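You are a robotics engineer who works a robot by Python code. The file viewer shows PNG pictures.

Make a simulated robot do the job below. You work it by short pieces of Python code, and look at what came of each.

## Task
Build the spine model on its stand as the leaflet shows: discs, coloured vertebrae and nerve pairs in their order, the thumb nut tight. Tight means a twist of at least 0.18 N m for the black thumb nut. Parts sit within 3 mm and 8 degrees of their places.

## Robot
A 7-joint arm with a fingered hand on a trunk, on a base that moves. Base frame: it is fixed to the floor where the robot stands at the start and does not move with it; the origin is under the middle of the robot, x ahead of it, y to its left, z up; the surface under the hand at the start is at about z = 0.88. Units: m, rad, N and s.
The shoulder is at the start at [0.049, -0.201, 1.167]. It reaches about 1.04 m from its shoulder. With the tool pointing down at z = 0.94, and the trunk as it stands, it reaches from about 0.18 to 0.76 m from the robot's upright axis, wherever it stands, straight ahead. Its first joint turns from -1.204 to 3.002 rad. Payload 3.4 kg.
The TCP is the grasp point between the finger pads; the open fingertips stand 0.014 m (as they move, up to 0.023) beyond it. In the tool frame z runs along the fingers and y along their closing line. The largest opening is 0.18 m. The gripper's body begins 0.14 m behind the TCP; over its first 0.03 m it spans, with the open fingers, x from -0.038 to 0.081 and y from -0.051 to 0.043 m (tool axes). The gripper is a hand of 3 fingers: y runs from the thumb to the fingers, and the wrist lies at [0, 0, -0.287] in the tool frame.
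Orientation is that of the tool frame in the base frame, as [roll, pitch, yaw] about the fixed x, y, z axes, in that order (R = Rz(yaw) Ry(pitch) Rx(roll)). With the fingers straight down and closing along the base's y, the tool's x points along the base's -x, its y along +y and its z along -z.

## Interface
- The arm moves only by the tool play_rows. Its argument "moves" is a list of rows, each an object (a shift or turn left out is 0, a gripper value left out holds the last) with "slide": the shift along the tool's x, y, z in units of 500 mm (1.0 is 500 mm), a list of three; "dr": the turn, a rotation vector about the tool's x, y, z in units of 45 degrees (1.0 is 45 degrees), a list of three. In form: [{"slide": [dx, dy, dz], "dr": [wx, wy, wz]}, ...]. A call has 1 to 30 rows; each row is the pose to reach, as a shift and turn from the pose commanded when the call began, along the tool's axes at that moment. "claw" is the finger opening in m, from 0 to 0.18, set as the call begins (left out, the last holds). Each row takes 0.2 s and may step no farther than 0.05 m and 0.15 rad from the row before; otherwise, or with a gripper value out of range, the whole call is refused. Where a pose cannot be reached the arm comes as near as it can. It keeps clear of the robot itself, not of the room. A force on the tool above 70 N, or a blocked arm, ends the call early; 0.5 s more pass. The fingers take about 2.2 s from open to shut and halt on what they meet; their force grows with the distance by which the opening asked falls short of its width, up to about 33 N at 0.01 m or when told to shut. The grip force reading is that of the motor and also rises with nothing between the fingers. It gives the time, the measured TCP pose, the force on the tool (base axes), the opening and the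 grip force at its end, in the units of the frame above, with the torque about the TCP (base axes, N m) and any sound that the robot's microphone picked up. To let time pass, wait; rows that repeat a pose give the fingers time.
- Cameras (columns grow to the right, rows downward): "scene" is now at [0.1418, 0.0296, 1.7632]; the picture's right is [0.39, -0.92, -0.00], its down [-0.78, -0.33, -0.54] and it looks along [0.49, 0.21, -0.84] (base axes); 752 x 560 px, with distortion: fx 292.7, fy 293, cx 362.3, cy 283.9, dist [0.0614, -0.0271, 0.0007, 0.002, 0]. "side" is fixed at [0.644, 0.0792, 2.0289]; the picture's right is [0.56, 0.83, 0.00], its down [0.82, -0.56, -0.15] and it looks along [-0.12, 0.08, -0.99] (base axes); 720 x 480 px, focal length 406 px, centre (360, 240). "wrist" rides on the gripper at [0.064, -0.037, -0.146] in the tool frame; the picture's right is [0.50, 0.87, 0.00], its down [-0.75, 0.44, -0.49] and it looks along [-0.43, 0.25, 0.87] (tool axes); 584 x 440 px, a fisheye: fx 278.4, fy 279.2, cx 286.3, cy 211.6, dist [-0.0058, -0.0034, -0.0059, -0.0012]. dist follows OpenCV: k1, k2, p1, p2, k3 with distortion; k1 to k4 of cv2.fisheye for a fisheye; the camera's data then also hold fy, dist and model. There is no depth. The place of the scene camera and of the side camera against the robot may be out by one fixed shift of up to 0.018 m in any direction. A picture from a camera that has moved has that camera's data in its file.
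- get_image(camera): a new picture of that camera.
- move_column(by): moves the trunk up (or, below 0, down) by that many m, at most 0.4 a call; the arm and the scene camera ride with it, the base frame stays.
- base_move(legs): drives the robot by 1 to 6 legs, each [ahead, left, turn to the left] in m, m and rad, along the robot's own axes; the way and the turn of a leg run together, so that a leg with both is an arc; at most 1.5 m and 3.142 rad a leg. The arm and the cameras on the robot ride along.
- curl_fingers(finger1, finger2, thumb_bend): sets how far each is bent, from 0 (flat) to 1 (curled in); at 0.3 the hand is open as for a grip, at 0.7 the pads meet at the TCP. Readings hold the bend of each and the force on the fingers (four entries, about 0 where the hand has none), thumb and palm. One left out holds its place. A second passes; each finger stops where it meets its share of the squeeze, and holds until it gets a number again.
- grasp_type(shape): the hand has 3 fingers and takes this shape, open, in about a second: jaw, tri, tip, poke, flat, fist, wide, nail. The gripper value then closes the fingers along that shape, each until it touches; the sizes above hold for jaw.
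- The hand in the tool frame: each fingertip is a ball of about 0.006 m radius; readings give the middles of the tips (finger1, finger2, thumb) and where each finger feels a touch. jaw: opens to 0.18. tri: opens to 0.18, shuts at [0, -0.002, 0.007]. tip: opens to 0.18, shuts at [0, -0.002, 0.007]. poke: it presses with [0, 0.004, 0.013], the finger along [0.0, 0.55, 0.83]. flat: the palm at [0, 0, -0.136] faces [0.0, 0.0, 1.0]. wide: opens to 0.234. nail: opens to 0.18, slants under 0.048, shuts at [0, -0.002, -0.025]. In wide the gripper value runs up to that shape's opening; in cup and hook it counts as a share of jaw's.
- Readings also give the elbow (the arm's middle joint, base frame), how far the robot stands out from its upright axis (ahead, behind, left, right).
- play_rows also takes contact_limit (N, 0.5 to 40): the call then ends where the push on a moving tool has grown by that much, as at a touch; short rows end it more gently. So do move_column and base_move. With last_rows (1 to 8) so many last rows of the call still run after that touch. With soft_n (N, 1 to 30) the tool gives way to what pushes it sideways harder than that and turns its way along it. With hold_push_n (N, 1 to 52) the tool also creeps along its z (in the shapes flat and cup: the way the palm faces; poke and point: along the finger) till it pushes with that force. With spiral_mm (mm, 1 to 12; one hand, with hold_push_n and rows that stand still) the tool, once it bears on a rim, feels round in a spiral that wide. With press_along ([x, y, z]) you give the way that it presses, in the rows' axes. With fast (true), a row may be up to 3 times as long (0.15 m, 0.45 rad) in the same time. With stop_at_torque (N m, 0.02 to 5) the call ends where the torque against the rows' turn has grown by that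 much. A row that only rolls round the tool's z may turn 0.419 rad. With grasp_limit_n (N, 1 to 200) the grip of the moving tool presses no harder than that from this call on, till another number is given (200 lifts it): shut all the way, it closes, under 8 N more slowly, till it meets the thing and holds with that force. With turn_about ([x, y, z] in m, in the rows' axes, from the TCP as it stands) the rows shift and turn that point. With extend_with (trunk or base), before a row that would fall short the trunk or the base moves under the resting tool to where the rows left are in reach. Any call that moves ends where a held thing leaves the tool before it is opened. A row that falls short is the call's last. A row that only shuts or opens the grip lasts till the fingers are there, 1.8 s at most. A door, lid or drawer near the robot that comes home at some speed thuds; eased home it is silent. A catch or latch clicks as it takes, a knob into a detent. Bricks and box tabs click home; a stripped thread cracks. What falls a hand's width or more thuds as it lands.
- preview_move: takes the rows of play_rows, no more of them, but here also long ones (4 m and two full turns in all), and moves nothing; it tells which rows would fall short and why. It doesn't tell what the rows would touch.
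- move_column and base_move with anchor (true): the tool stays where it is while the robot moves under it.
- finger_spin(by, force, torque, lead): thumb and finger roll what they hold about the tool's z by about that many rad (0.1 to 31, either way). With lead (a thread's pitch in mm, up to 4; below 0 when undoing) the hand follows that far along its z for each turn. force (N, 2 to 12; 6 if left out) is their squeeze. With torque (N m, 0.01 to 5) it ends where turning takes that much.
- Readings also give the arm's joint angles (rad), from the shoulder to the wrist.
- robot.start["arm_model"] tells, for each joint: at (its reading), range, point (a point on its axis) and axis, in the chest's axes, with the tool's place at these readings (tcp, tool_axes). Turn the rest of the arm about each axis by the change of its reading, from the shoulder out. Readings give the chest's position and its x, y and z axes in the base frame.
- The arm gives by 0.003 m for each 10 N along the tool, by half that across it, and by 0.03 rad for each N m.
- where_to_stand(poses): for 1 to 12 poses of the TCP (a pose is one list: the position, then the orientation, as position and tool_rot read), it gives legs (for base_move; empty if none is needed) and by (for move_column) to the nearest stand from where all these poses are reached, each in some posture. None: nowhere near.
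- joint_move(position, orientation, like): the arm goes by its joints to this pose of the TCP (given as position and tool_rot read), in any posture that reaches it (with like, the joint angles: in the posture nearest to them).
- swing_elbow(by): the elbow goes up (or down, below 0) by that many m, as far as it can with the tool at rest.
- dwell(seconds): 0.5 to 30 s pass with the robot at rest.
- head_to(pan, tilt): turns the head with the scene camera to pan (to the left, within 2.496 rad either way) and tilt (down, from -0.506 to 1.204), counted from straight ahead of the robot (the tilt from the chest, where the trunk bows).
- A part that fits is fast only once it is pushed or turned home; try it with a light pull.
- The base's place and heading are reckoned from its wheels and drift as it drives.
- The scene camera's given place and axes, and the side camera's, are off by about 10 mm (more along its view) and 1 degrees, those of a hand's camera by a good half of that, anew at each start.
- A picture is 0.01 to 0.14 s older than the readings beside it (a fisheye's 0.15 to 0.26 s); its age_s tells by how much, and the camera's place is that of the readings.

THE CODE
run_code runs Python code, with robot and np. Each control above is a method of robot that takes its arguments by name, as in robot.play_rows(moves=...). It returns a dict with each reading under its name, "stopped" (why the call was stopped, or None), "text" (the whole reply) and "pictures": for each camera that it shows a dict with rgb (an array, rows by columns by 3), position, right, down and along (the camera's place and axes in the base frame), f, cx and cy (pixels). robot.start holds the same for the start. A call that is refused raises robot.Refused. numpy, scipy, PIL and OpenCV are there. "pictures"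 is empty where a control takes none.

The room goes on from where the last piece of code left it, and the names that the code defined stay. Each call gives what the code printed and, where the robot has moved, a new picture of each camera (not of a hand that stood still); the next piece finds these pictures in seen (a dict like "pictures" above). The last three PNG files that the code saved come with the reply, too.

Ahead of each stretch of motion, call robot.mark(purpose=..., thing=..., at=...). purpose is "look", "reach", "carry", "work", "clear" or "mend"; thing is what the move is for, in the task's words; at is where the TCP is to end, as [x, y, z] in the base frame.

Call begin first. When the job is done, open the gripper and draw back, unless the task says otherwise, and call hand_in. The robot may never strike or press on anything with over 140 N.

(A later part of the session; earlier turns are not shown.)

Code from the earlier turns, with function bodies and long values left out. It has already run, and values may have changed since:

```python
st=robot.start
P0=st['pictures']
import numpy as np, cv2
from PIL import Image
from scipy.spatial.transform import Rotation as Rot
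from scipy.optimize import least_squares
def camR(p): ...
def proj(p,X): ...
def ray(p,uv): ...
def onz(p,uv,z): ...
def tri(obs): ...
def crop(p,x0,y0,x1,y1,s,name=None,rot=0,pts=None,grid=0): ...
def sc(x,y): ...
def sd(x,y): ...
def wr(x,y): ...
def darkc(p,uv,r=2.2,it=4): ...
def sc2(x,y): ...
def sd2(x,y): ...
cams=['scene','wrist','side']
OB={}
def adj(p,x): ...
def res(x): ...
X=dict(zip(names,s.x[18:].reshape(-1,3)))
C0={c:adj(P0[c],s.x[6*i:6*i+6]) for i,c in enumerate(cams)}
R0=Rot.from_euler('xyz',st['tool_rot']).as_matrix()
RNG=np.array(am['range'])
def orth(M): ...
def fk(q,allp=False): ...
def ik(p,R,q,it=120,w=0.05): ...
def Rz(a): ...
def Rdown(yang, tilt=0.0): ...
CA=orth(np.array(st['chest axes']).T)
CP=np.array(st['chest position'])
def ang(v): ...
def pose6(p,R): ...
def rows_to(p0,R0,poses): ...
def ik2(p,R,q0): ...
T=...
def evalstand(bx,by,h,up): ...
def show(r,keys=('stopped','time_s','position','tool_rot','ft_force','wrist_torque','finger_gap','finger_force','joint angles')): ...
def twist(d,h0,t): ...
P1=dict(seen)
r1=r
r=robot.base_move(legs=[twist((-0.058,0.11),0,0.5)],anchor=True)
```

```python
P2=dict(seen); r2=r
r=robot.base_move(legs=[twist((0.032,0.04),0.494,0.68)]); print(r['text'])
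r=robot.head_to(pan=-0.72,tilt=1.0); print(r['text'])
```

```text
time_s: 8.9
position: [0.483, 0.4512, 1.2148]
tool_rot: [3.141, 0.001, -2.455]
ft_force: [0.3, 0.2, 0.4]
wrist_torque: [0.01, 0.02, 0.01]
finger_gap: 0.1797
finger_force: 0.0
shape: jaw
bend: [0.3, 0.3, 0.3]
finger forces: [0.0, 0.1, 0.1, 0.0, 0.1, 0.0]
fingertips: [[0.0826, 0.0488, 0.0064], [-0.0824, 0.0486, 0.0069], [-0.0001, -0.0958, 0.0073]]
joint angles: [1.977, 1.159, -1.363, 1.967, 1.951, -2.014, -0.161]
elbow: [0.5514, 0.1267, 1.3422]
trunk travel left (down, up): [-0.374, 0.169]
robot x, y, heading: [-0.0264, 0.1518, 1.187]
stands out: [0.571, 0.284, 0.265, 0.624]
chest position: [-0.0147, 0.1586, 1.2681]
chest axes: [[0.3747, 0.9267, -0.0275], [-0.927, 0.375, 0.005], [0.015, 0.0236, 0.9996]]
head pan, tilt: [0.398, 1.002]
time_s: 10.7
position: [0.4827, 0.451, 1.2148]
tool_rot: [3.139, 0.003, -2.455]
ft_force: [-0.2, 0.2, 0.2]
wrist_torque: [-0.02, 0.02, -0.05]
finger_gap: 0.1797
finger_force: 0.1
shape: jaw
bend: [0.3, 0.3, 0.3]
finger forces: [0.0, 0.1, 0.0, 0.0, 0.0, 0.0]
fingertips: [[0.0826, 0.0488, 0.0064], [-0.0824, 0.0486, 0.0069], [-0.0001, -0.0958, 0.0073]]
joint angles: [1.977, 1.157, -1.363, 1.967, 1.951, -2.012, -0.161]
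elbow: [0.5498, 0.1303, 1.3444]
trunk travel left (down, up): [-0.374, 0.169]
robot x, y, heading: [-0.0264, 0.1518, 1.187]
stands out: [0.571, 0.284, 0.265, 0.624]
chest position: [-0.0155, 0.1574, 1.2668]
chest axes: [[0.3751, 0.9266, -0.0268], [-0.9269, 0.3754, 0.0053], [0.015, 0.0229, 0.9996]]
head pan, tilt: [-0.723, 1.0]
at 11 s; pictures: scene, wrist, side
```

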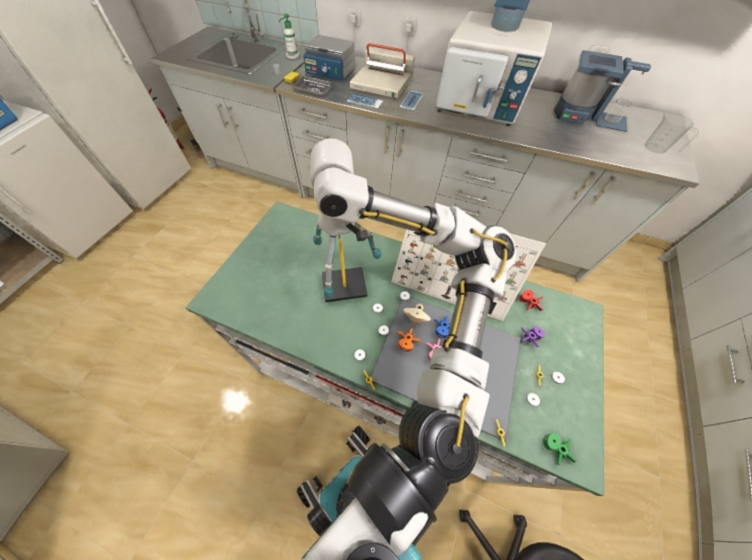

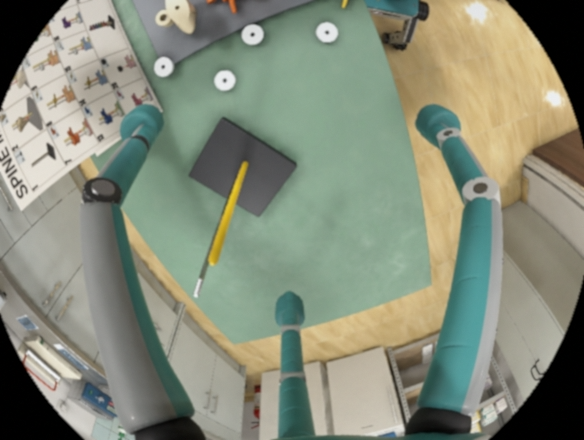

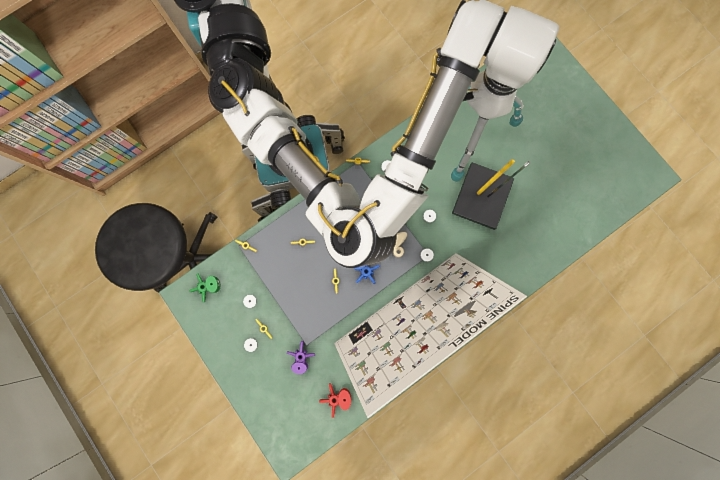

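```python
FR={}
def pose_of(r): return np.array(r['position']),Rot.from_euler('xyz',r['tool_rot']).as_matrix()
def keep(name,r,pics):
    FR[name]={'r':r,'pics':dict(pics)}
keep('w0',st,P0); keep('w1',r1,P1); keep('w2',r2,P2); keep('w3',r,seen)
for n in FR:
    p,R=pose_of(FR[n]['r']); w=FR[n]['pics']['wrist']
    print(n,R.T@(w['position']-p),(R.T@camR(w)).T.ravel())
g=robot.get_image(camera='wrist'); print(g.keys()); print(g['text'])
w=g['pictures']['wrist']; print(w['position'],seen['wrist']['position'],w['along'],seen['wrist']['along'], np.abs(w['rgb'].astype(float)-seen['wrist']['rgb']).mean())
crop(seen['wrist'],170,105,310,310,6,'a.png',grid=10)
crop(seen['wrist'],140,0,360,100,6,'b.png',grid=10)
```

```text
w0 [ 0.0643 -0.0372 -0.1465] [ 0.4996  0.8663 -0.0002 -0.7549  0.4353 -0.4906 -0.4249  0.2452  0.8714]
w1 [ 0.0644 -0.0373 -0.1464] [ 0.4996  0.8663 -0.     -0.7546  0.4352 -0.4912 -0.4255  0.2454  0.8711]
w2 [ 0.0632 -0.0382 -0.1474] [ 0.5     0.866  -0.0014 -0.7542  0.4346 -0.4923 -0.4257  0.2472  0.8704]
w3 [ 0.0657 -0.0376 -0.147 ] [ 0.5     0.866   0.0003 -0.7541  0.4356 -0.4916 -0.4258  0.2455  0.8708]
dict_keys(['stopped', 'text', 'taken', 'pictures'])
taken
[0.4556 0.3797 1.3615] [0.4556 0.3797 1.3615] [ 0.1743  0.4633 -0.8689] [ 0.1743  0.4633 -0.8689] 9.5363649335824
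at 11 s; pictures: a.png, b.png
```

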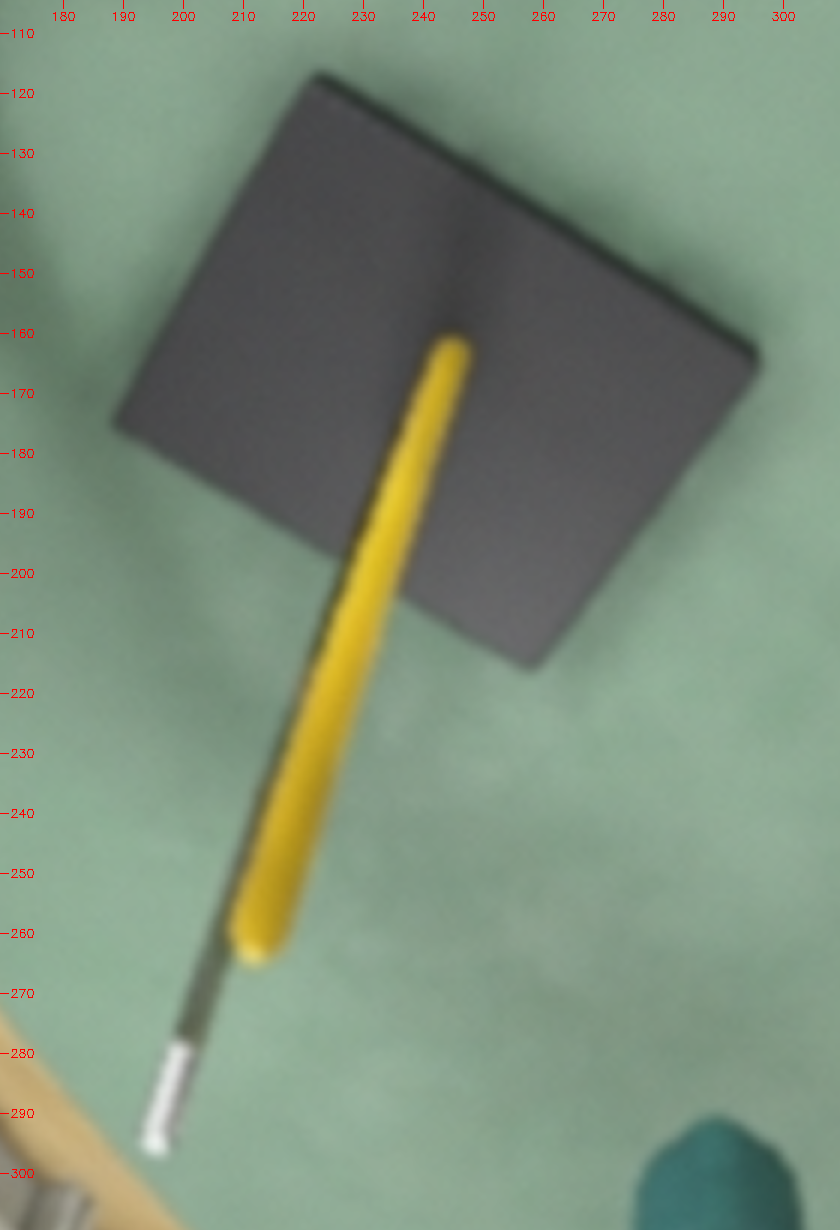

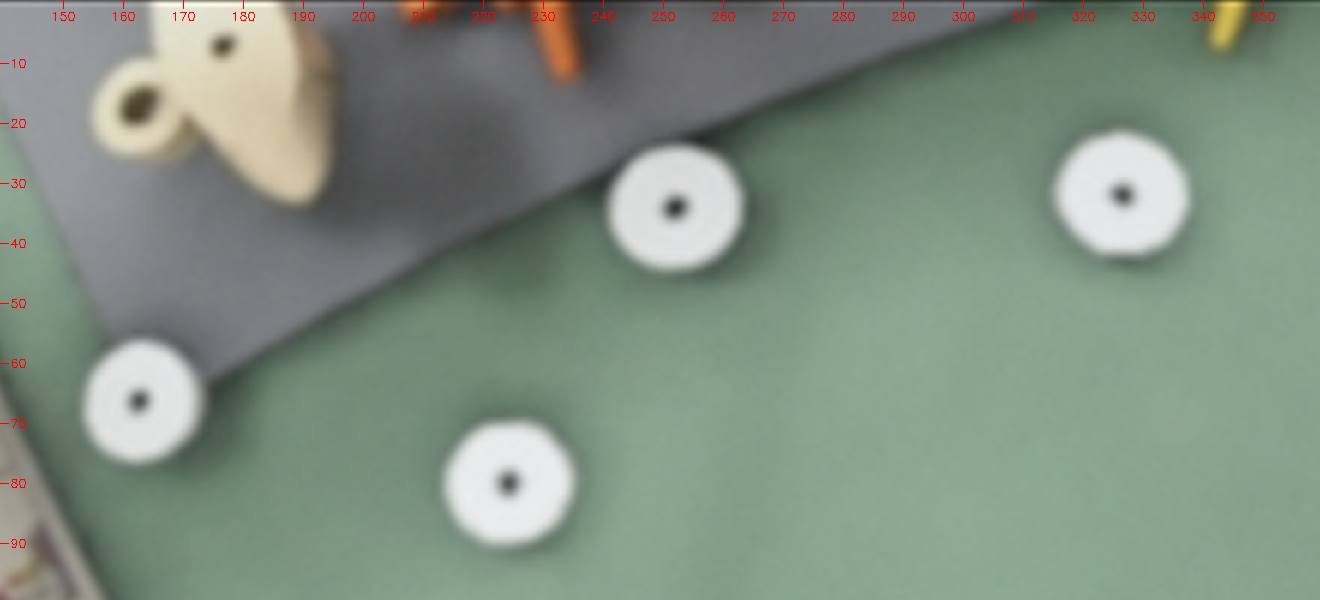

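```python
lib3=r'''
from scipy.spatial.transform import Slerp
from scipy.interpolate import PchipInterpolator
HE_t=np.array([0.0643,-0.0372,-0.1465]); HE_R=orth(np.array([[0.4996,0.8663,0.0],[-0.7547,0.4353,-0.4909],[-0.4252,0.2453,0.8712]]).T)
def tool_of(w):
    R=camR(w)@HE_R.T; return w['position']-R@HE_t,R
def pic(cam='wrist',n=1):
    ps=[robot.get_image(camera=cam)['pictures'][cam] for i in range(n)]
    p=dict(ps[-1]); p['rgb']=np.clip(np.mean([q['rgb'].astype(float) for q in ps],0)+0.5,0,255).astype(np.uint8); return p
def yang_of(R): return ang(R[:,1])
LAST={'r':None}
def now(): return pose_of(LAST['r'])
def path(way,R1=None,dyaw=None,step=0.045,astep=0.14,rot_span=(0,1),minrows=1):
    """smooth path from the present pose through way-points; turn by dyaw (deg, about base z, long way allowed) and end at R1"""
    p0,R0=now(); W=np.array([p0]+[np.array(w,float) for w in way])
    if len(W)>2:
        D=W.copy()
        for k in range(3):   # round the corners
            N=[D[0]]
            for a,b in zip(D[:-1],D[1:]): N+=[0.75*a+0.25*b,0.25*a+0.75*b]
            N.append(D[-1]); D=np.array(N)
    else: D=W
    sl=np.r_[0,np.cumsum(np.linalg.norm(np.diff(D,axis=0),axis=1))]; L=max(sl[-1],1e-9)
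    if R1 is None: R1=R0
    if dyaw is None: dyaw=(yang_of(R1)-yang_of(R0)+180)%360-180
    a=np.radians(dyaw); rv=Rot.from_matrix((Rz(a)@R0).T@R1).as_rotvec()
    u=np.linspace(0,1,401); P=np.stack([np.interp(u*L,sl,D[:,i]) for i in range(3)],1)
    f=np.clip((u-rot_span[0])/(rot_span[1]-rot_span[0]),0,1)
    A=np.hypot(a,np.linalg.norm(rv))
    cost=np.r_[0,np.cumsum(np.maximum(np.diff(u)*L/step,np.diff(f)*A/astep))]+u*1e-9
    C=cost[-1]
    n=max(minrows,int(np.ceil(C+1.0)) if C>1 else 1)
    wts=np.ones(n)
    if n>=3: wts[0]=wts[-1]=0.5
    cs=np.cumsum(wts)/wts.sum()*C
    out=[]
    for c in cs:
        uu=np.interp(c,cost,u); ff=np.interp(uu,u,f)
        out.append((np.array([np.interp(uu,u,P[:,i]) for i in range(3)]),Rz(a*ff)@R0@Rot.from_rotvec(rv*ff).as_matrix()))
    return out
def play(poses,verbose=True,**kw):
    p0,R0=now()
    r=robot.play_rows(moves=rows_to(p0,R0,poses),**kw); LAST['r']=r
    if verbose: brief(r)
    return r
def brief(r):
    p,R=pose_of(r)
    print('t',r['time_s'],'stop:',r['stopped'],'| p',p,'yang %.1f'%yang_of(R),'z',R[:,2],'F',r['ft_force'],'M',r['wrist_torque'],'gap',r['finger_gap'],'ff',r['finger_force'],r['finger forces'],'q',r['joint angles'])
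    for l in r['text'].split('\n'):
        if not any(l.startswith(k) for k in ('time_s','position','tool_rot','ft_force','wrist_torque','finger','shape','bend','joint','elbow','trunk','robot x','stands','chest','head')): print('   >',l)
def prev(poses):
    p0,R0=now(); return robot.preview_move(moves=rows_to(p0,R0,poses))['text']
'''
exec(lib3); LAST['r']=r
FR['w3']['pics']['wrist']=pic('wrist',4)
tgt=np.array([0.568,0.227,1.02])
ps=path([tgt],Rdown(1.7)); print(len(ps),prev(ps))
robot.mark(purpose='reach',thing='sacrum',at=[0.568,0.227,0.925])
r=play(ps,claw=0.09); print(r['fingertips'])
keep('w4',r,{'wrist':pic('wrist',4)})
crop(FR['w4']['pics']['wrist'],190,100,400,290,6,'a.png',grid=10)
```

```text
17 every row is in reach
fingertips at the last pose, as now bent (base frame): [[0.611, 0.31, 1.014], [0.616, 0.144, 1.015], [0.47, 0.222, 1.014]]
t 15.0 stop: None | p [0.5664 0.2236 1.0189] yang 1.9 z [ 0.0026 -0.0009 -1.    ] F [-0.7, -1.2, 0.0] M [0.01, -0.02, -0.01] gap 0.09 ff 0.0 [0.1, 0.1, 0.1, 0.0, 0.0, 0.1] q [1.819, 1.906, -1.593, 2.347, 1.644, -1.761, 1.6]
[[0.0454, 0.0245, 0.0079], [-0.0443, 0.0253, 0.0074], [0.0001, -0.0515, 0.0069]]
at 15 s; pictures: scene, wrist, side, a.png
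```

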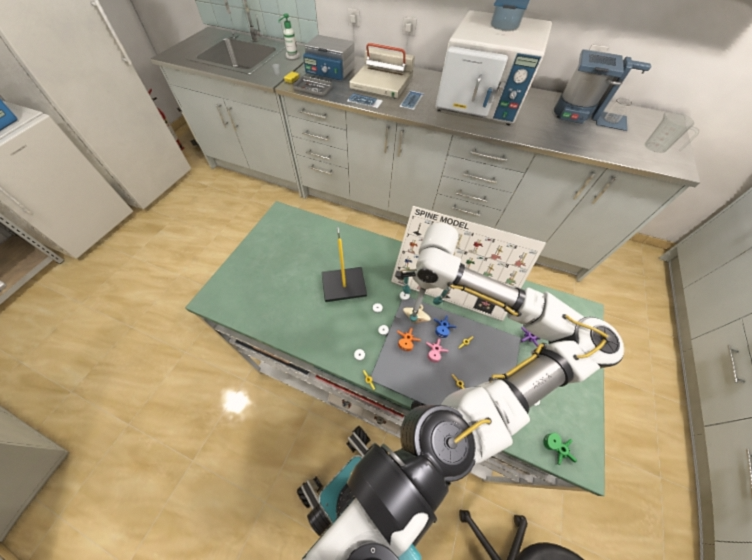

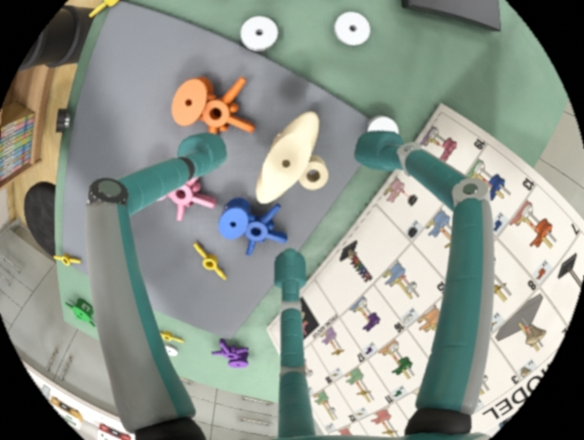

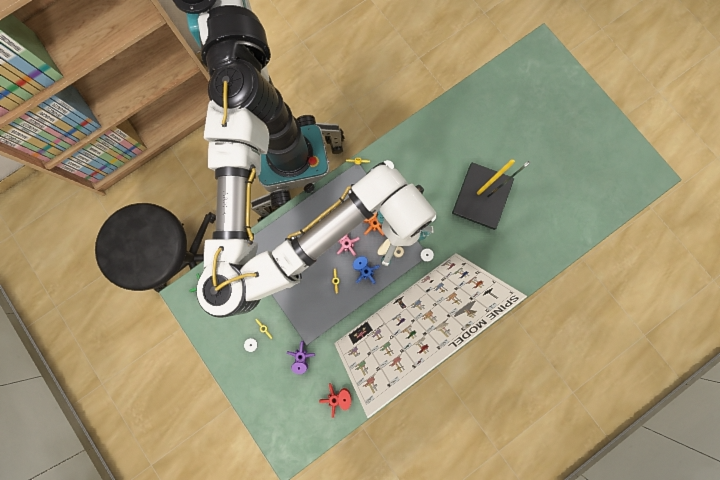

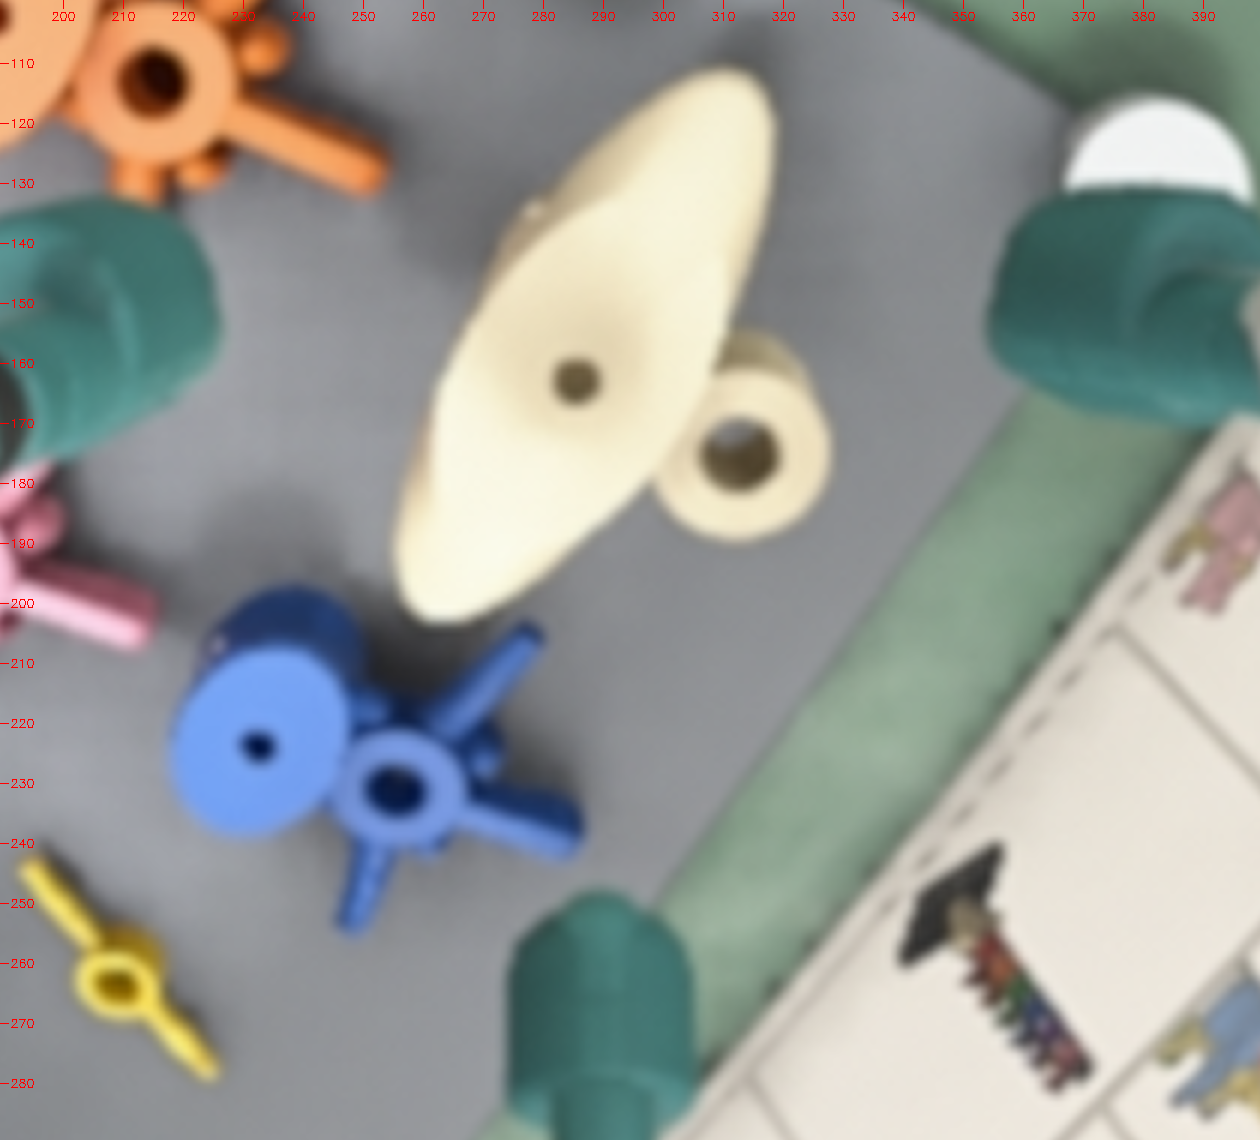

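```python
def view(p,at,up,fovm,size,name=None):
    # virtual pinhole view from the same camera position towards point 'at'; fovm = width in m at that point
    a=np.array(at)-p['position']; d=np.linalg.norm(a); a/=d
    rgt=np.cross(a,up); rgt/=np.linalg.norm(rgt); dn=np.cross(a,rgt)
    u=(np.arange(size)-size/2+0.5)/size*fovm; U,V=np.meshgrid(u,u)
    Xs=np.array(at)+U[...,None]*rgt+V[...,None]*dn
    uv=proj(p,Xs.reshape(-1,3)).reshape(size,size,2).astype(np.float32)
    im=cv2.remap(p['rgb'],uv[...,0],uv[...,1],cv2.INTER_CUBIC)
    if name: Image.fromarray(im).save(name)
    return im
def planeview(p,O,ex,ey,wm,hm,ppm,name=None):
    U,V=np.meshgrid((np.arange(int(wm*ppm))+.5)/ppm,(np.arange(int(hm*ppm))+.5)/ppm)
    Xs=np.array(O)+U[...,None]*np.array(ex)+V[...,None]*np.array(ey)
    uv=proj(p,Xs.reshape(-1,3)).reshape(U.shape+(2,)).astype(np.float32)
    im=cv2.remap(p['rgb'],uv[...,0],uv[...,1],cv2.INTER_CUBIC)
    if name: Image.fromarray(im).save(name)
    return im
w=pic('wrist',8)
TL=np.array([0.8505,0.3795,1.124]); BL=X['l2']; BR=X['l1']
ex=(BR-BL)/np.linalg.norm(BR-BL); ey=BL-TL; H=np.linalg.norm(ey); ey/=H
im=planeview(w,TL-0.02*ex,ex,ey,0.48,H+0.02,3200)
sh=cv2.addWeighted(im,2.0,cv2.GaussianBlur(im,(0,0),5),-1.0,0); Image.fromarray(sh).save('a.png')
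crop(w,140,60,300,290,6,'b.png',grid=10)
```

```text
at 15 s; pictures: a.png, b.png
```

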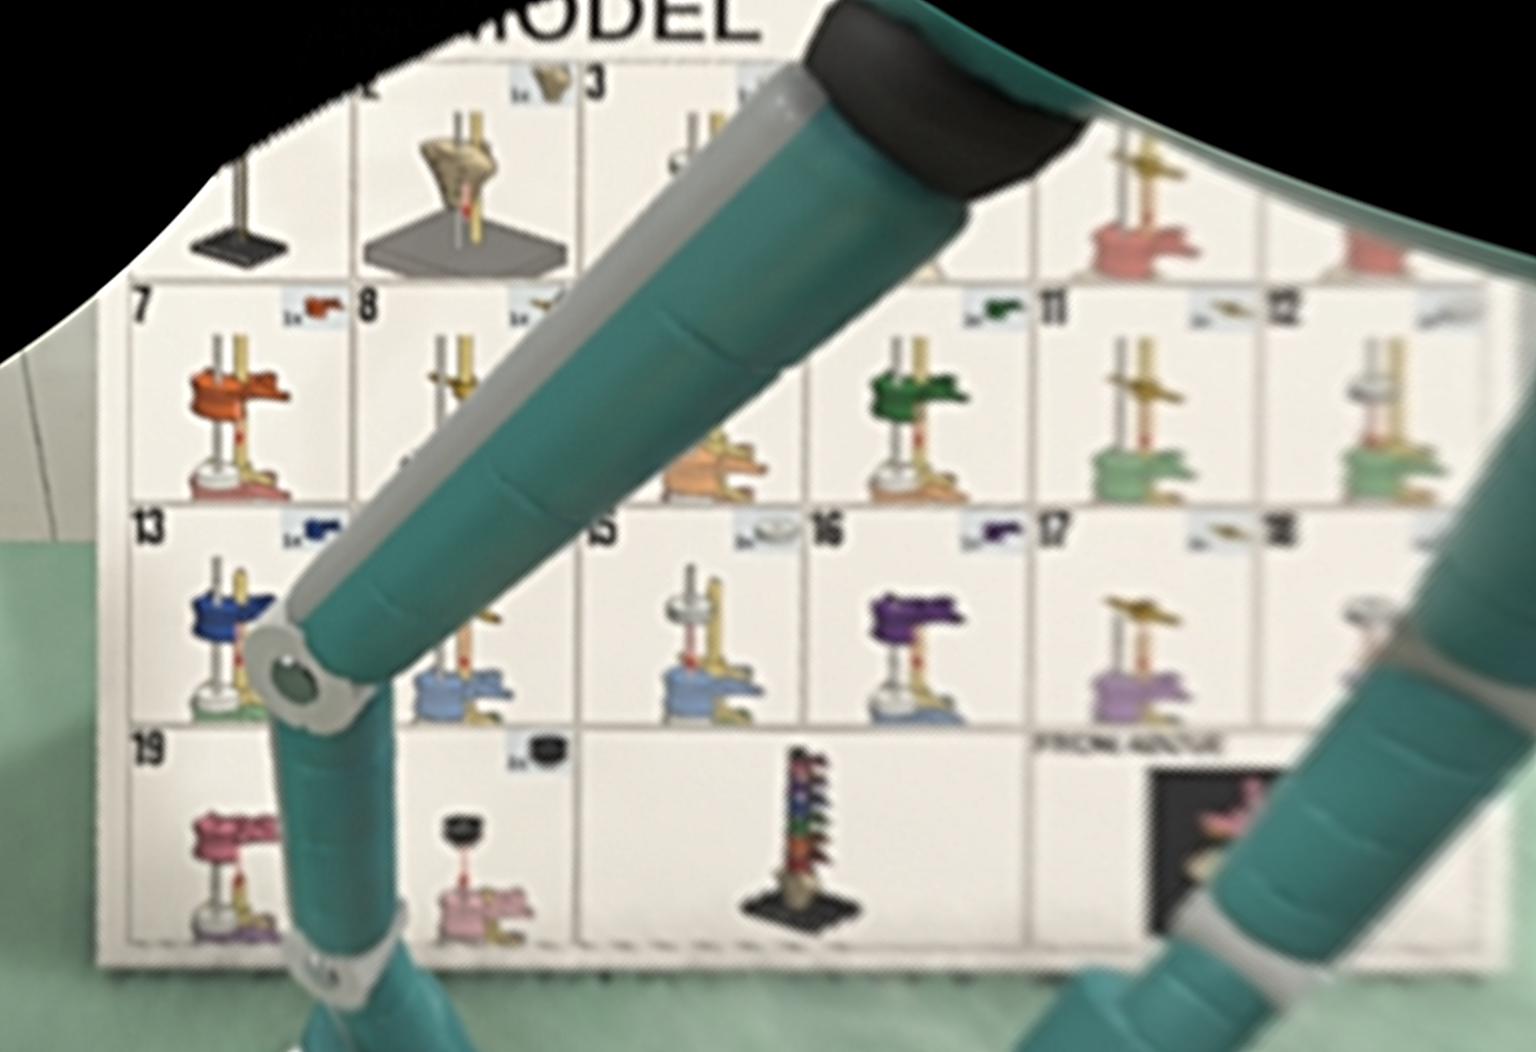

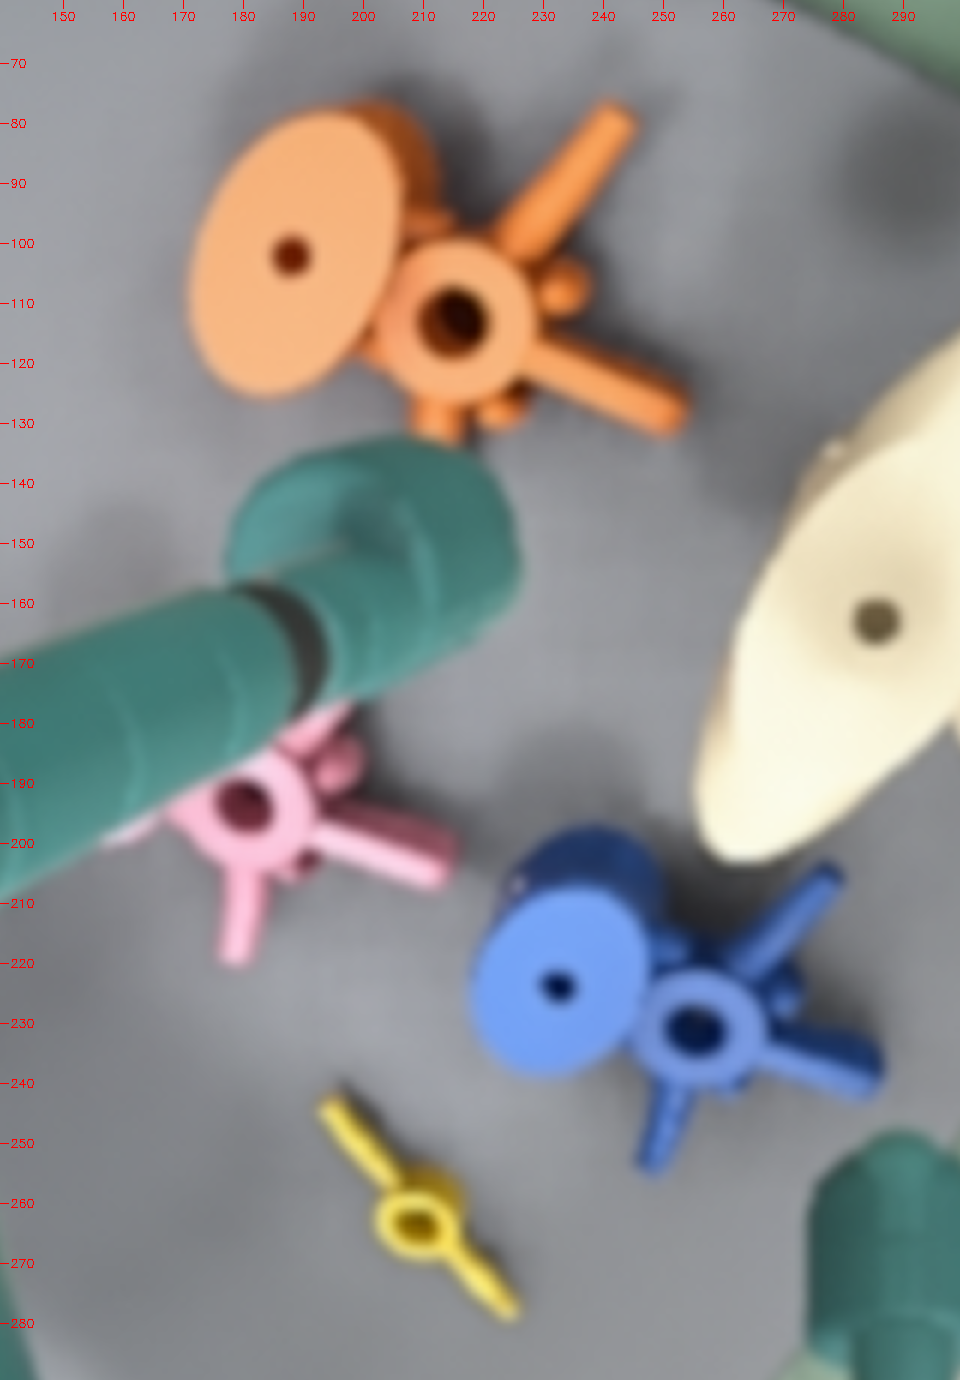

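```python
lib4=r'''
from scipy.ndimage import map_coordinates, gaussian_filter
def samp(g,uv): return map_coordinates(g,[uv[...,1],uv[...,0]],order=3,mode='nearest',prefilter=False)
def chan(p,mode='max'):
    im=p['rgb'].astype(float)
    g={'max':lambda:im.max(2),'min':lambda:im.min(2),'gray':lambda:im.mean(2),'yel':lambda:(im[...,0]+im[...,1])/2-im[...,2],'rg':lambda:im[...,0]-im[...,1],'r':lambda:im[...,0]}[mode]()
    return g
def circfit(p,C,r,pol=1,mode='max',search=0.002,arc=None,free_r=True,axes=None,it=3,n=48):
    """fit a circle lying in the horizontal plane through C. pol=+1: brighter outside. returns centre, radius, rms"""
    g=chan(p,mode); C=np.array(C,float); ex,ey=(np.array([1.,0,0]),np.array([0,1.,0])) if axes is None else axes
    th=np.linspace(0,2*np.pi,n,endpoint=False) if arc is None else np.radians(np.concatenate([np.linspace(a,b,max(4,int(n*(b-a)/360))) for a,b in arc]))
    D=np.cos(th)[:,None]*ex+np.sin(th)[:,None]*ey
    for k in range(it):
        s=np.linspace(-search,search,41)
        Pp=C+(r+s)[None,:,None]*D[:,None,:]
        v=samp(g,proj(p,Pp.reshape(-1,3)).reshape(len(th),-1,2))
        d=pol*np.gradient(v,axis=1); mx=d.max(1,keepdims=True)
        wv=np.clip(d-0.6*mx,0,None); rr=r+(wv*s).sum(1)/np.maximum(wv.sum(1),1e-9)
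        wt=np.clip(mx[:,0]/np.median(mx),0,1)
        E=np.stack([rr*np.cos(th),rr*np.sin(th)],1)
        f=lambda x: wt*(np.linalg.norm(E-x[:2],axis=1)-(x[2] if free_r else r))*1000
        so=least_squares(f,[0,0,r],loss='soft_l1',f_scale=0.15,x_scale=1e-3)
        C=C+so.x[0]*ex+so.x[1]*ey
        if free_r: r=so.x[2]
    return C,r,np.sqrt(np.mean(so.fun**2))
def circ_pts(C,r,n=40,axes=None):
    ex,ey=(np.array([1.,0,0]),np.array([0,1.,0])) if axes is None else axes
    th=np.linspace(0,2*np.pi,n,endpoint=False); return np.array(C)+r*(np.cos(th)[:,None]*ex+np.sin(th)[:,None]*ey)
def topview(p,C,wm,name=None,ppm=8000,pts=None):
    O=np.array(C)+np.array([wm/2,wm/2,0]); im=planeview(p,O,[0,-1,0],[-1,0,0],wm,wm,ppm)   # up = +x, left = +y
    if pts is not None:
        for q in np.atleast_2d(pts): cv2.circle(im,(int(round((O[1]-q[1])*ppm-.5)),int(round((O[0]-q[0])*ppm-.5))),1,(255,0,255),-1)
    if name: Image.fromarray(im).save(name)
    return im
'''
exec(lib4)
FR['w4']['pics']['wrist']=w
WOB={}   # (frame, point) -> pixel
def addhole(fr,name,uv,z,r,**kw):
    p=FR[fr]['pics']['wrist']; C=onz(p,uv,z)
    C,rr,e=circfit(p,C,r,**kw); WOB[fr,name]=proj(p,C)[0]; print(fr,name,WOB[fr,name],C,'r %.2f rms %.2f'%(rr*1e3,e))
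for n,uv,z,r_ in [('sac_r',(285.5,163),.926,.0033),('sac_c',(312.7,175.2),.922,.006),('or_r',(188,102),.89,.0033),('or_c',(215,113),.886,.006),('bl_r',(232.5,224),.89,.0033),('bl_c',(255.4,231.3),.886,.006),('pk_c',(180.3,194),.886,.006),('dB',(352,29),.866,.0033),('dC',(259,33),.866,.0033),('nA',(209,263.5),.876,.006)]:
    addhole('w4',n,uv,z,r_)
for n,uv,z,r_ in [('sac_r',(176.6,7),.926,.0033),('sac_c',(162.6,17),.922,.006),('dA',(162.6,66.3),.866,.0033),('dB',(224.2,80),.866,.0033),('dC',(252,34),.866,.0033),('dD',(326.6,32),.866,.0033)]:
    addhole('w3',n,uv,z,r_,search=0.003)
WOB['w3','rodtip']=np.array([195.2,295.3]); WOB['w3','cordtip']=np.array([211.6,263.0]); WOB['w3','cordbase']=np.array([244.7,163.3])
WOB['w3','c1']=np.array([187.6,175.3]); WOB['w3','c4']=np.array([258.3,216.8]); WOB['w3','c3']=np.array([296.6,165.5]); WOB['w3','c2']=np.array([221.3,118.2])
crop(w,380,0,520,60,8,'a.png',grid=10)
crop(w,40,230,300,390,5,'b.png',grid=10)
```

```text
w4 sac_r [285.633  163.1635] [0.5736 0.2128 0.926 ] r 3.52 rms 0.07
w4 sac_c [312.8098 175.3923] [0.6027 0.2148 0.922 ] r 6.22 rms 0.06
w4 or_r [188.1162 102.2813] [0.4599 0.208  0.89  ] r 3.21 rms 0.06
w4 or_c [214.9366 113.4106] [0.4902 0.2099 0.886 ] r 6.03 rms 0.10
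w4 bl_r [232.65   224.0085] [0.5664 0.1044 0.89  ] r 3.07 rms 0.07
w4 bl_c [255.4904 231.3686] [0.5956 0.1073 0.886 ] r 5.99 rms 0.06
w4 pk_c [180.404 193.992] [0.4944 0.1049 0.886 ] r 5.83 rms 0.23
w4 dB [352.3794  27.9502] [0.5619 0.362  0.866 ] r 3.14 rms 0.07
w4 dC [258.6168  32.0862] [0.4839 0.3046 0.866 ] r 3.03 rms 0.13
w4 nA [209.0857 263.8273] [0.5682 0.0168 0.876 ] r 4.76 rms 0.15
w3 sac_r [176.729    7.2127] [0.5735 0.2131 0.926 ] r 2.92 rms 0.09
w3 sac_c [162.7468  17.1666] [0.6021 0.2148 0.922 ] r 5.48 rms 0.16
w3 dA [162.702   66.3801] [0.658  0.2823 0.866 ] r 3.09 rms 0.05
w3 dB [224.3401  80.063 ] [0.5632 0.3593 0.866 ] r 3.00 rms 0.14
w3 dC [252.1141  34.1647] [0.4878 0.3021 0.866 ] r 2.91 rms 0.10
w3 dD [326.6629  32.0401] [0.3684 0.3423 0.866 ] r 2.82 rms 0.05
at 15 s; pictures: a.png, b.png
```

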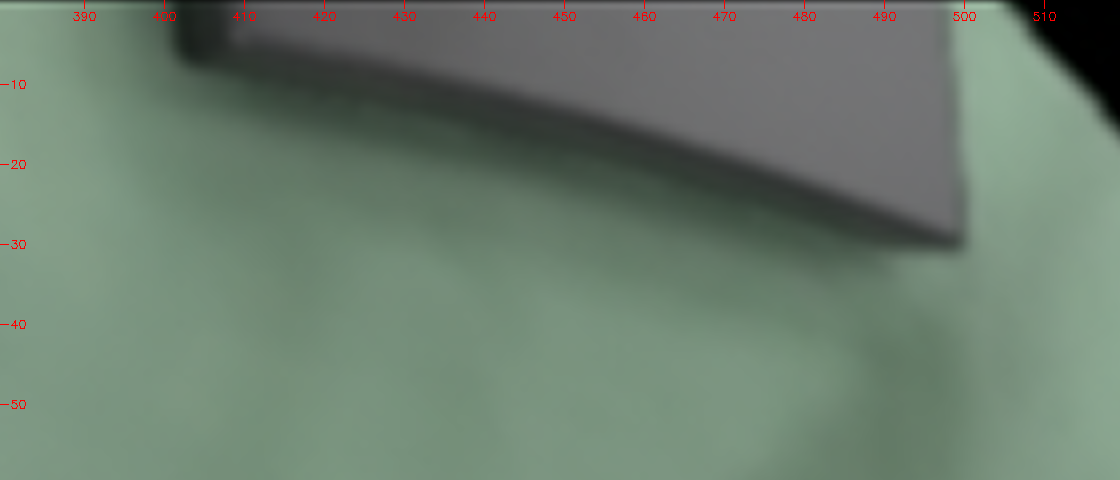

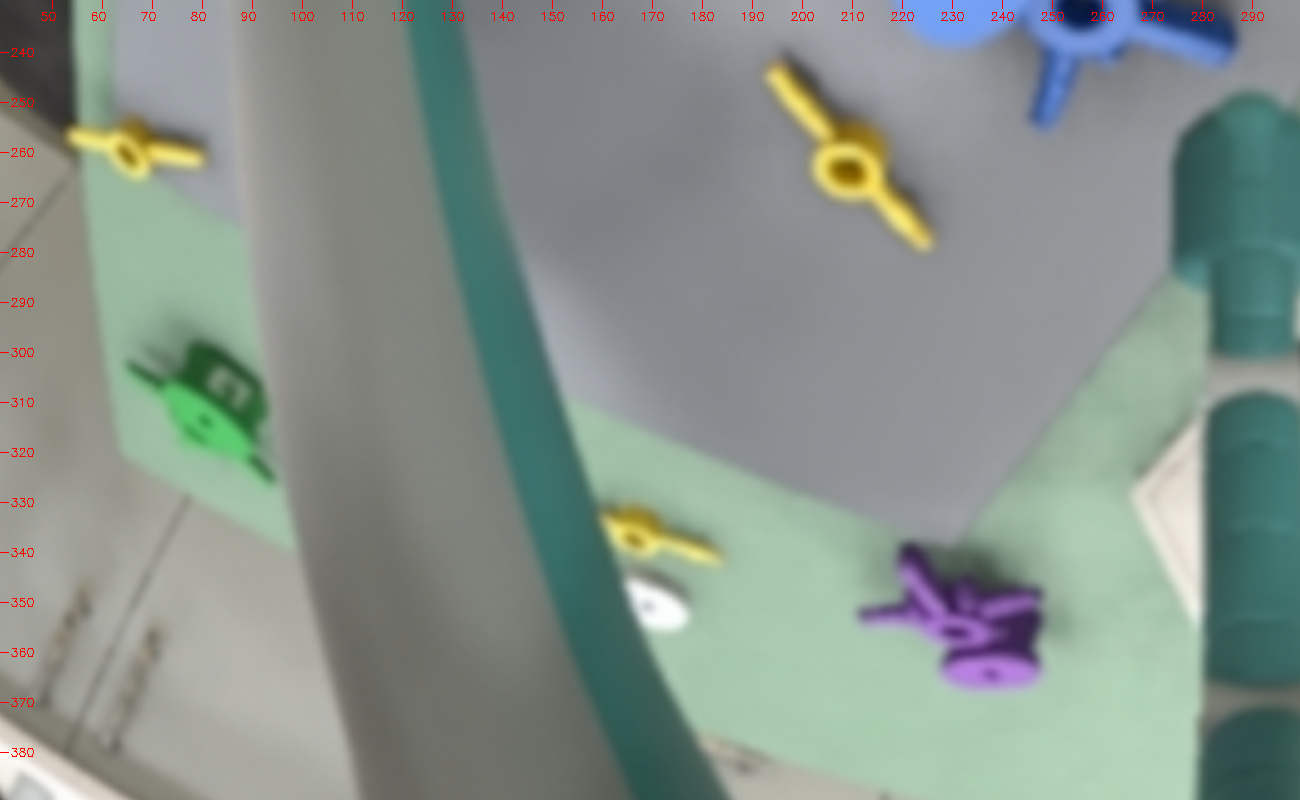

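```python
WOB['w4','c2']=np.array([407.3,4.3]); WOB['w4','c1']=np.array([500.3,29.6]); WOB['w4','gr_r']=np.array([80.5,313.7]); WOB['w4','pu_r']=np.array([237.6,364.3]); WOB['w4','dF']=np.array([169.2,350.8]); WOB['w4','m1']=np.array([229.5,338.7]); WOB['w4','l1']=np.array([265.5,328.5])
lib5=r'''
HE=np.zeros(6)
def wcam(w,he=None,d=None,G=None):
    """wrist picture with the calibrated mount"""
    he=HE if he is None else he
    p,R=tool_of(w)
    if d is not None: p=p+d[:3]; R=Rot.from_rotvec(d[3:]).as_matrix()@R
    if G is not None: Rg=Rot.from_rotvec(G[3:]).as_matrix(); p=Rg@p+G[:3]; R=Rg@R
    q=dict(w); q['position']=p+R@(HE_t+he[:3]); q['right'],q['down'],q['along']=(R@Rot.from_rotvec(he[3:]).as_matrix()@HE_R).T
    return q
def gcam(p,G):
    q=dict(p); Rg=Rot.from_rotvec(G[3:]).as_matrix(); q['position']=Rg@p['position']+G[:3]; q['right'],q['down'],q['along']=(Rg@camR(p)).T; return q
'''
exec(lib5)
def BA(verbose=True,extra=None):
    frs=sorted({f for f,_ in WOB}); nm=list(dict.fromkeys(list(OB)+[n for _,n in WOB]))
    nf=len(frs); o=24+6*nf
    Xi=np.array([XN[n] if n in XN else X[n] for n in nm])
    idx={n:i for i,n in enumerate(nm)}
    def sig(n): return 0.25 if (n[0]=='d' or n[-2:]=='_r') else (0.5 if n[-2:]=='_c' else 0.7)
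    grp={}
    for (f,n),u in WOB.items(): grp.setdefault(f,[]).append((n,u))
    def res(x):
        he,G,ds,dd=x[:6],x[6:12],x[12:18],x[18:24]; XX=x[o:].reshape(-1,3); r=[]
        C={'scene':gcam(adj(P0['scene'],ds),G),'side':gcam(adj(P0['side'],dd),G),'wrist':wcam(P0['wrist'],he,None,G)}
        for c in cams:
            ks=[k for k in OB if c in OB[k] and k not in GONE]
            e=proj(C[c],XX[[idx[k] for k in ks]])-np.array([OB[k][c] for k in ks])
            r.append((e/np.array([sig(k)*(2 if k[-2:]=='_c' else 1) for k in ks])[:,None]).ravel())
        for i,f in enumerate(frs):
            d=x[24+6*i:30+6*i]; cam=wcam(FR[f]['pics']['wrist'],he,d)
            e=proj(cam,XX[[idx[n] for n,_ in grp[f]]])-np.array([u for _,u in grp[f]])
            r.append((e/np.array([sig(n)*0.7 for n,_ in grp[f]])[:,None]).ravel())
            r.append(np.r_[d[:3]/0.0005,d[3:]/0.0015])
        r.append(np.r_[he[:3]/0.004,he[3:]/0.007,G[:2]/0.02,G[2]/0.002,G[3:5]/0.002,G[5]/0.03,ds[:3]/0.012,ds[3:]/0.013,dd[:3]/0.012,dd[3:]/0.013])
        Z=lambda n:XX[idx[n]]
        dz=np.array([Z('d'+c)[2] for c in 'ABCDEF']); r.append((dz-dz.mean())/0.001)
        cz=np.array([Z('c'+c)[2] for c in '1234']+[Z('cordbase')[2],Z('rodbase')[2]]); r.append((cz-cz.mean())/0.0015)
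        r.append((Z('rodtip')-Z('rodbase'))[:2]/0.001); r.append((Z('cordtip')-Z('cordbase'))[:2]/0.001)
        return np.concatenate(r)
    x0=np.r_[HE,np.zeros(18+6*nf),Xi.ravel()]
    s=least_squares(res,x0,loss='soft_l1',x_scale=1e-3)
    cov=np.linalg.pinv(s.jac.T@s.jac); sd_=np.sqrt(np.diag(cov))
    XX=dict(zip(nm,s.x[o:].reshape(-1,3)))
    if verbose:
        print('cost',s.cost,'HE',s.x[:6],'+-',sd_[:6]); print('G',s.x[6:12])
        for i,f in enumerate(frs):
            cam=wcam(FR[f]['pics']['wrist'],s.x[:6],s.x[24+6*i:30+6*i])
            print(f,s.x[24+6*i:30+6*i],{n:tuple(np.round(proj(cam,XX[n])[0]-u,1).tolist()) for n,u in grp[f]})
        for i,n in enumerate(nm): print(n,XX[n],sd_[o+3*i:o+3*i+3])
    return s.x,XX
XN={};GONE=set()
xb,XN=BA(); HE=xb[:6].copy()
SIDE=gcam(adj(P0['side'],xb[18:24]),xb[6:12])
```

```text
cost 29.43831027784485 HE [ 0.0009 -0.0047 -0.0017 -0.0103  0.0019 -0.0035] +- [0.001  0.001  0.0043 0.0022 0.0021 0.0068]
G [ 0.0019 -0.0002  0.0014 -0.      0.      0.002 ]
w3 [ 0.     -0.      0.     -0.0001  0.0003  0.001 ] {'sac_r': (-0.1, -0.0), 'sac_c': (0.0, 0.1), 'dA': (0.1, 0.1), 'dB': (-0.1, -0.0), 'dC': (0.0, 0.0), 'dD': (0.0, -0.0), 'rodtip': (0.0, 0.0), 'cordtip': (-0.0, -0.0), 'cordbase': (0.2, 0.1), 'c1': (0.9, 0.1), 'c4': (-0.1, -0.1), 'c3': (-0.2, 0.1), 'c2': (0.1, -0.6)}
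w4 [-0.      0.     -0.0001 -0.0004 -0.0002 -0.0009] {'sac_r': (-0.0, -0.0), 'sac_c': (-0.0, 0.0), 'or_r': (-0.0, -0.0), 'or_c': (-0.0, -0.0), 'bl_r': (-0.0, -0.0), 'bl_c': (-0.0, -0.0), 'pk_c': (-0.0, -0.0), 'dB': (-0.0, -0.0), 'dC': (0.0, 0.0), 'nA': (-0.1, -0.1), 'c2': (0.2, 0.1), 'c1': (-0.2, 0.6), 'gr_r': (0.1, 0.1), 'pu_r': (-0.0, -0.0), 'dF': (-0.1, -0.0), 'm1': (0.4, 0.2), 'l1': (0.2, 0.1)}
dA [0.6462 0.2874 0.8917] [0.0012 0.0014 0.0049]
dB [0.5581 0.3593 0.8847] [0.0008 0.0009 0.0049]
dC [0.4852 0.3045 0.8882] [0.0006 0.0006 0.0049]
dD [0.3701 0.3421 0.8862] [0.0008 0.0009 0.0051]
sac_r [0.5684 0.219  0.944 ] [0.001  0.001  0.0048]
sac_c [0.5965 0.2201 0.9375] [0.0013 0.0013 0.0052]
or_r [0.4627 0.2146 0.9098] [0.0009 0.0008 0.0048]
or_c [0.4907 0.2155 0.9034] [0.001  0.001  0.0053]
pk_r [0.4668 0.1162 0.9103] [0.0015 0.0013 0.0051]
pk_c [0.4948 0.1167 0.9034] [0.0015 0.0016 0.005 ]
bl_r [0.5623 0.1179 0.91  ] [0.0016 0.0014 0.0048]
bl_c [0.5903 0.1188 0.9036] [0.0017 0.0018 0.0051]
rodtip [0.6052 0.5265 1.1868] [0.0021 0.0022 0.0048]
cordtip [0.582  0.5103 1.1651] [0.0018 0.0018 0.0047]
cordbase [0.5821 0.51   0.8943] [0.0018 0.0017 0.0052]
rodbase [0.6053 0.5269 0.8948] [0.0021 0.0023 0.0053]
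c1 [0.6922 0.4906 0.8944] [0.0021 0.0022 0.0051]
c2 [0.5869 0.4176 0.8933] [0.0013 0.0015 0.0052]
c3 [0.4973 0.5472 0.8941] [0.0019 0.0017 0.0053]
c4 [0.6031 0.6211 0.8939] [0.0025 0.0023 0.0053]
nE [0.3082 0.2791 0.8838] [0.0018 0.0023 0.0063]
dE [ 0.4784 -0.1948  0.8869] [0.0036 0.0029 0.005 ]
dF [ 0.5812 -0.2544  0.8868] [0.004  0.0033 0.0049]
pu_r [ 0.7051 -0.1738  0.9043] [0.0037 0.0032 0.0049]
pu_c [ 0.6825 -0.1558  0.9021] [0.0044 0.0036 0.008 ]
rd_r [ 0.8402 -0.1172  0.9037] [0.0037 0.0036 0.0052]
rd_c [ 0.8268 -0.1419  0.8982] [0.005  0.0041 0.0077]
gr_r [ 0.3818 -0.2544  0.904 ] [0.004  0.0032 0.0049]
gr_c [ 0.3736 -0.2814  0.8969] [0.0046 0.0044 0.0091]
nA [0.5644 0.0344 0.8949] [0.0022 0.002  0.005 ]
nB [0.4215 0.0165 0.8925] [0.0024 0.0021 0.0077]
nC [ 0.5632 -0.2022  0.8875] [0.0039 0.0034 0.007 ]
m1 [ 0.6662 -0.1273  0.884 ] [0.0035 0.0031 0.0051]
l1 [ 0.7046 -0.0631  0.8823] [0.0031 0.0029 0.0051]
l2 [0.6868 0.3591 0.8818] [0.0021 0.0027 0.0062]
at 15 s; pictures: none, as the robot has not moved
```

```python
def toolcam(he=None):
    he=HE if he is None else he
    q={k:P0['wrist'][k] for k in ('f','fy','cx','cy','dist','model')}
    q['position']=HE_t+he[:3]; q['right'],q['down'],q['along']=(Rot.from_rotvec(he[3:]).as_matrix()@HE_R).T; return q
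def sph_pts(cam,C,r,n=24):
    a=np.array(C)-cam['position']; a/=np.linalg.norm(a); e1=np.cross(a,[1,0,0]); e1/=np.linalg.norm(e1); return circ_pts(C,r,n,(e1,np.cross(a,e1)))
tc=toolcam()
ims=[]
for f in ('w3','w4'):
    pts=np.vstack([proj(tc,sph_pts(tc,t,0.006)) for t in FR[f]['r']['fingertips']]); row=[]
    for t in FR[f]['r']['fingertips']:
        u,v=proj(tc,t)[0]; u=round(u);v=round(v); row.append(crop(FR[f]['pics']['wrist'],u-30,v-30,u+30,v+30,7,pts=pts))
    ims.append(np.hstack(row))
Image.fromarray(np.vstack(ims)).save('a.png')
wc=wcam(FR['w4']['pics']['wrist'])
topview(wc,XN['sac_r'],0.12,'b.png',pts=np.array([XN['sac_r']+[i*0.01,j*0.01,0] for i in range(-5,6) for j in range(-5,6)]))
```

```text
at 15 s; pictures: a.png, b.png
```

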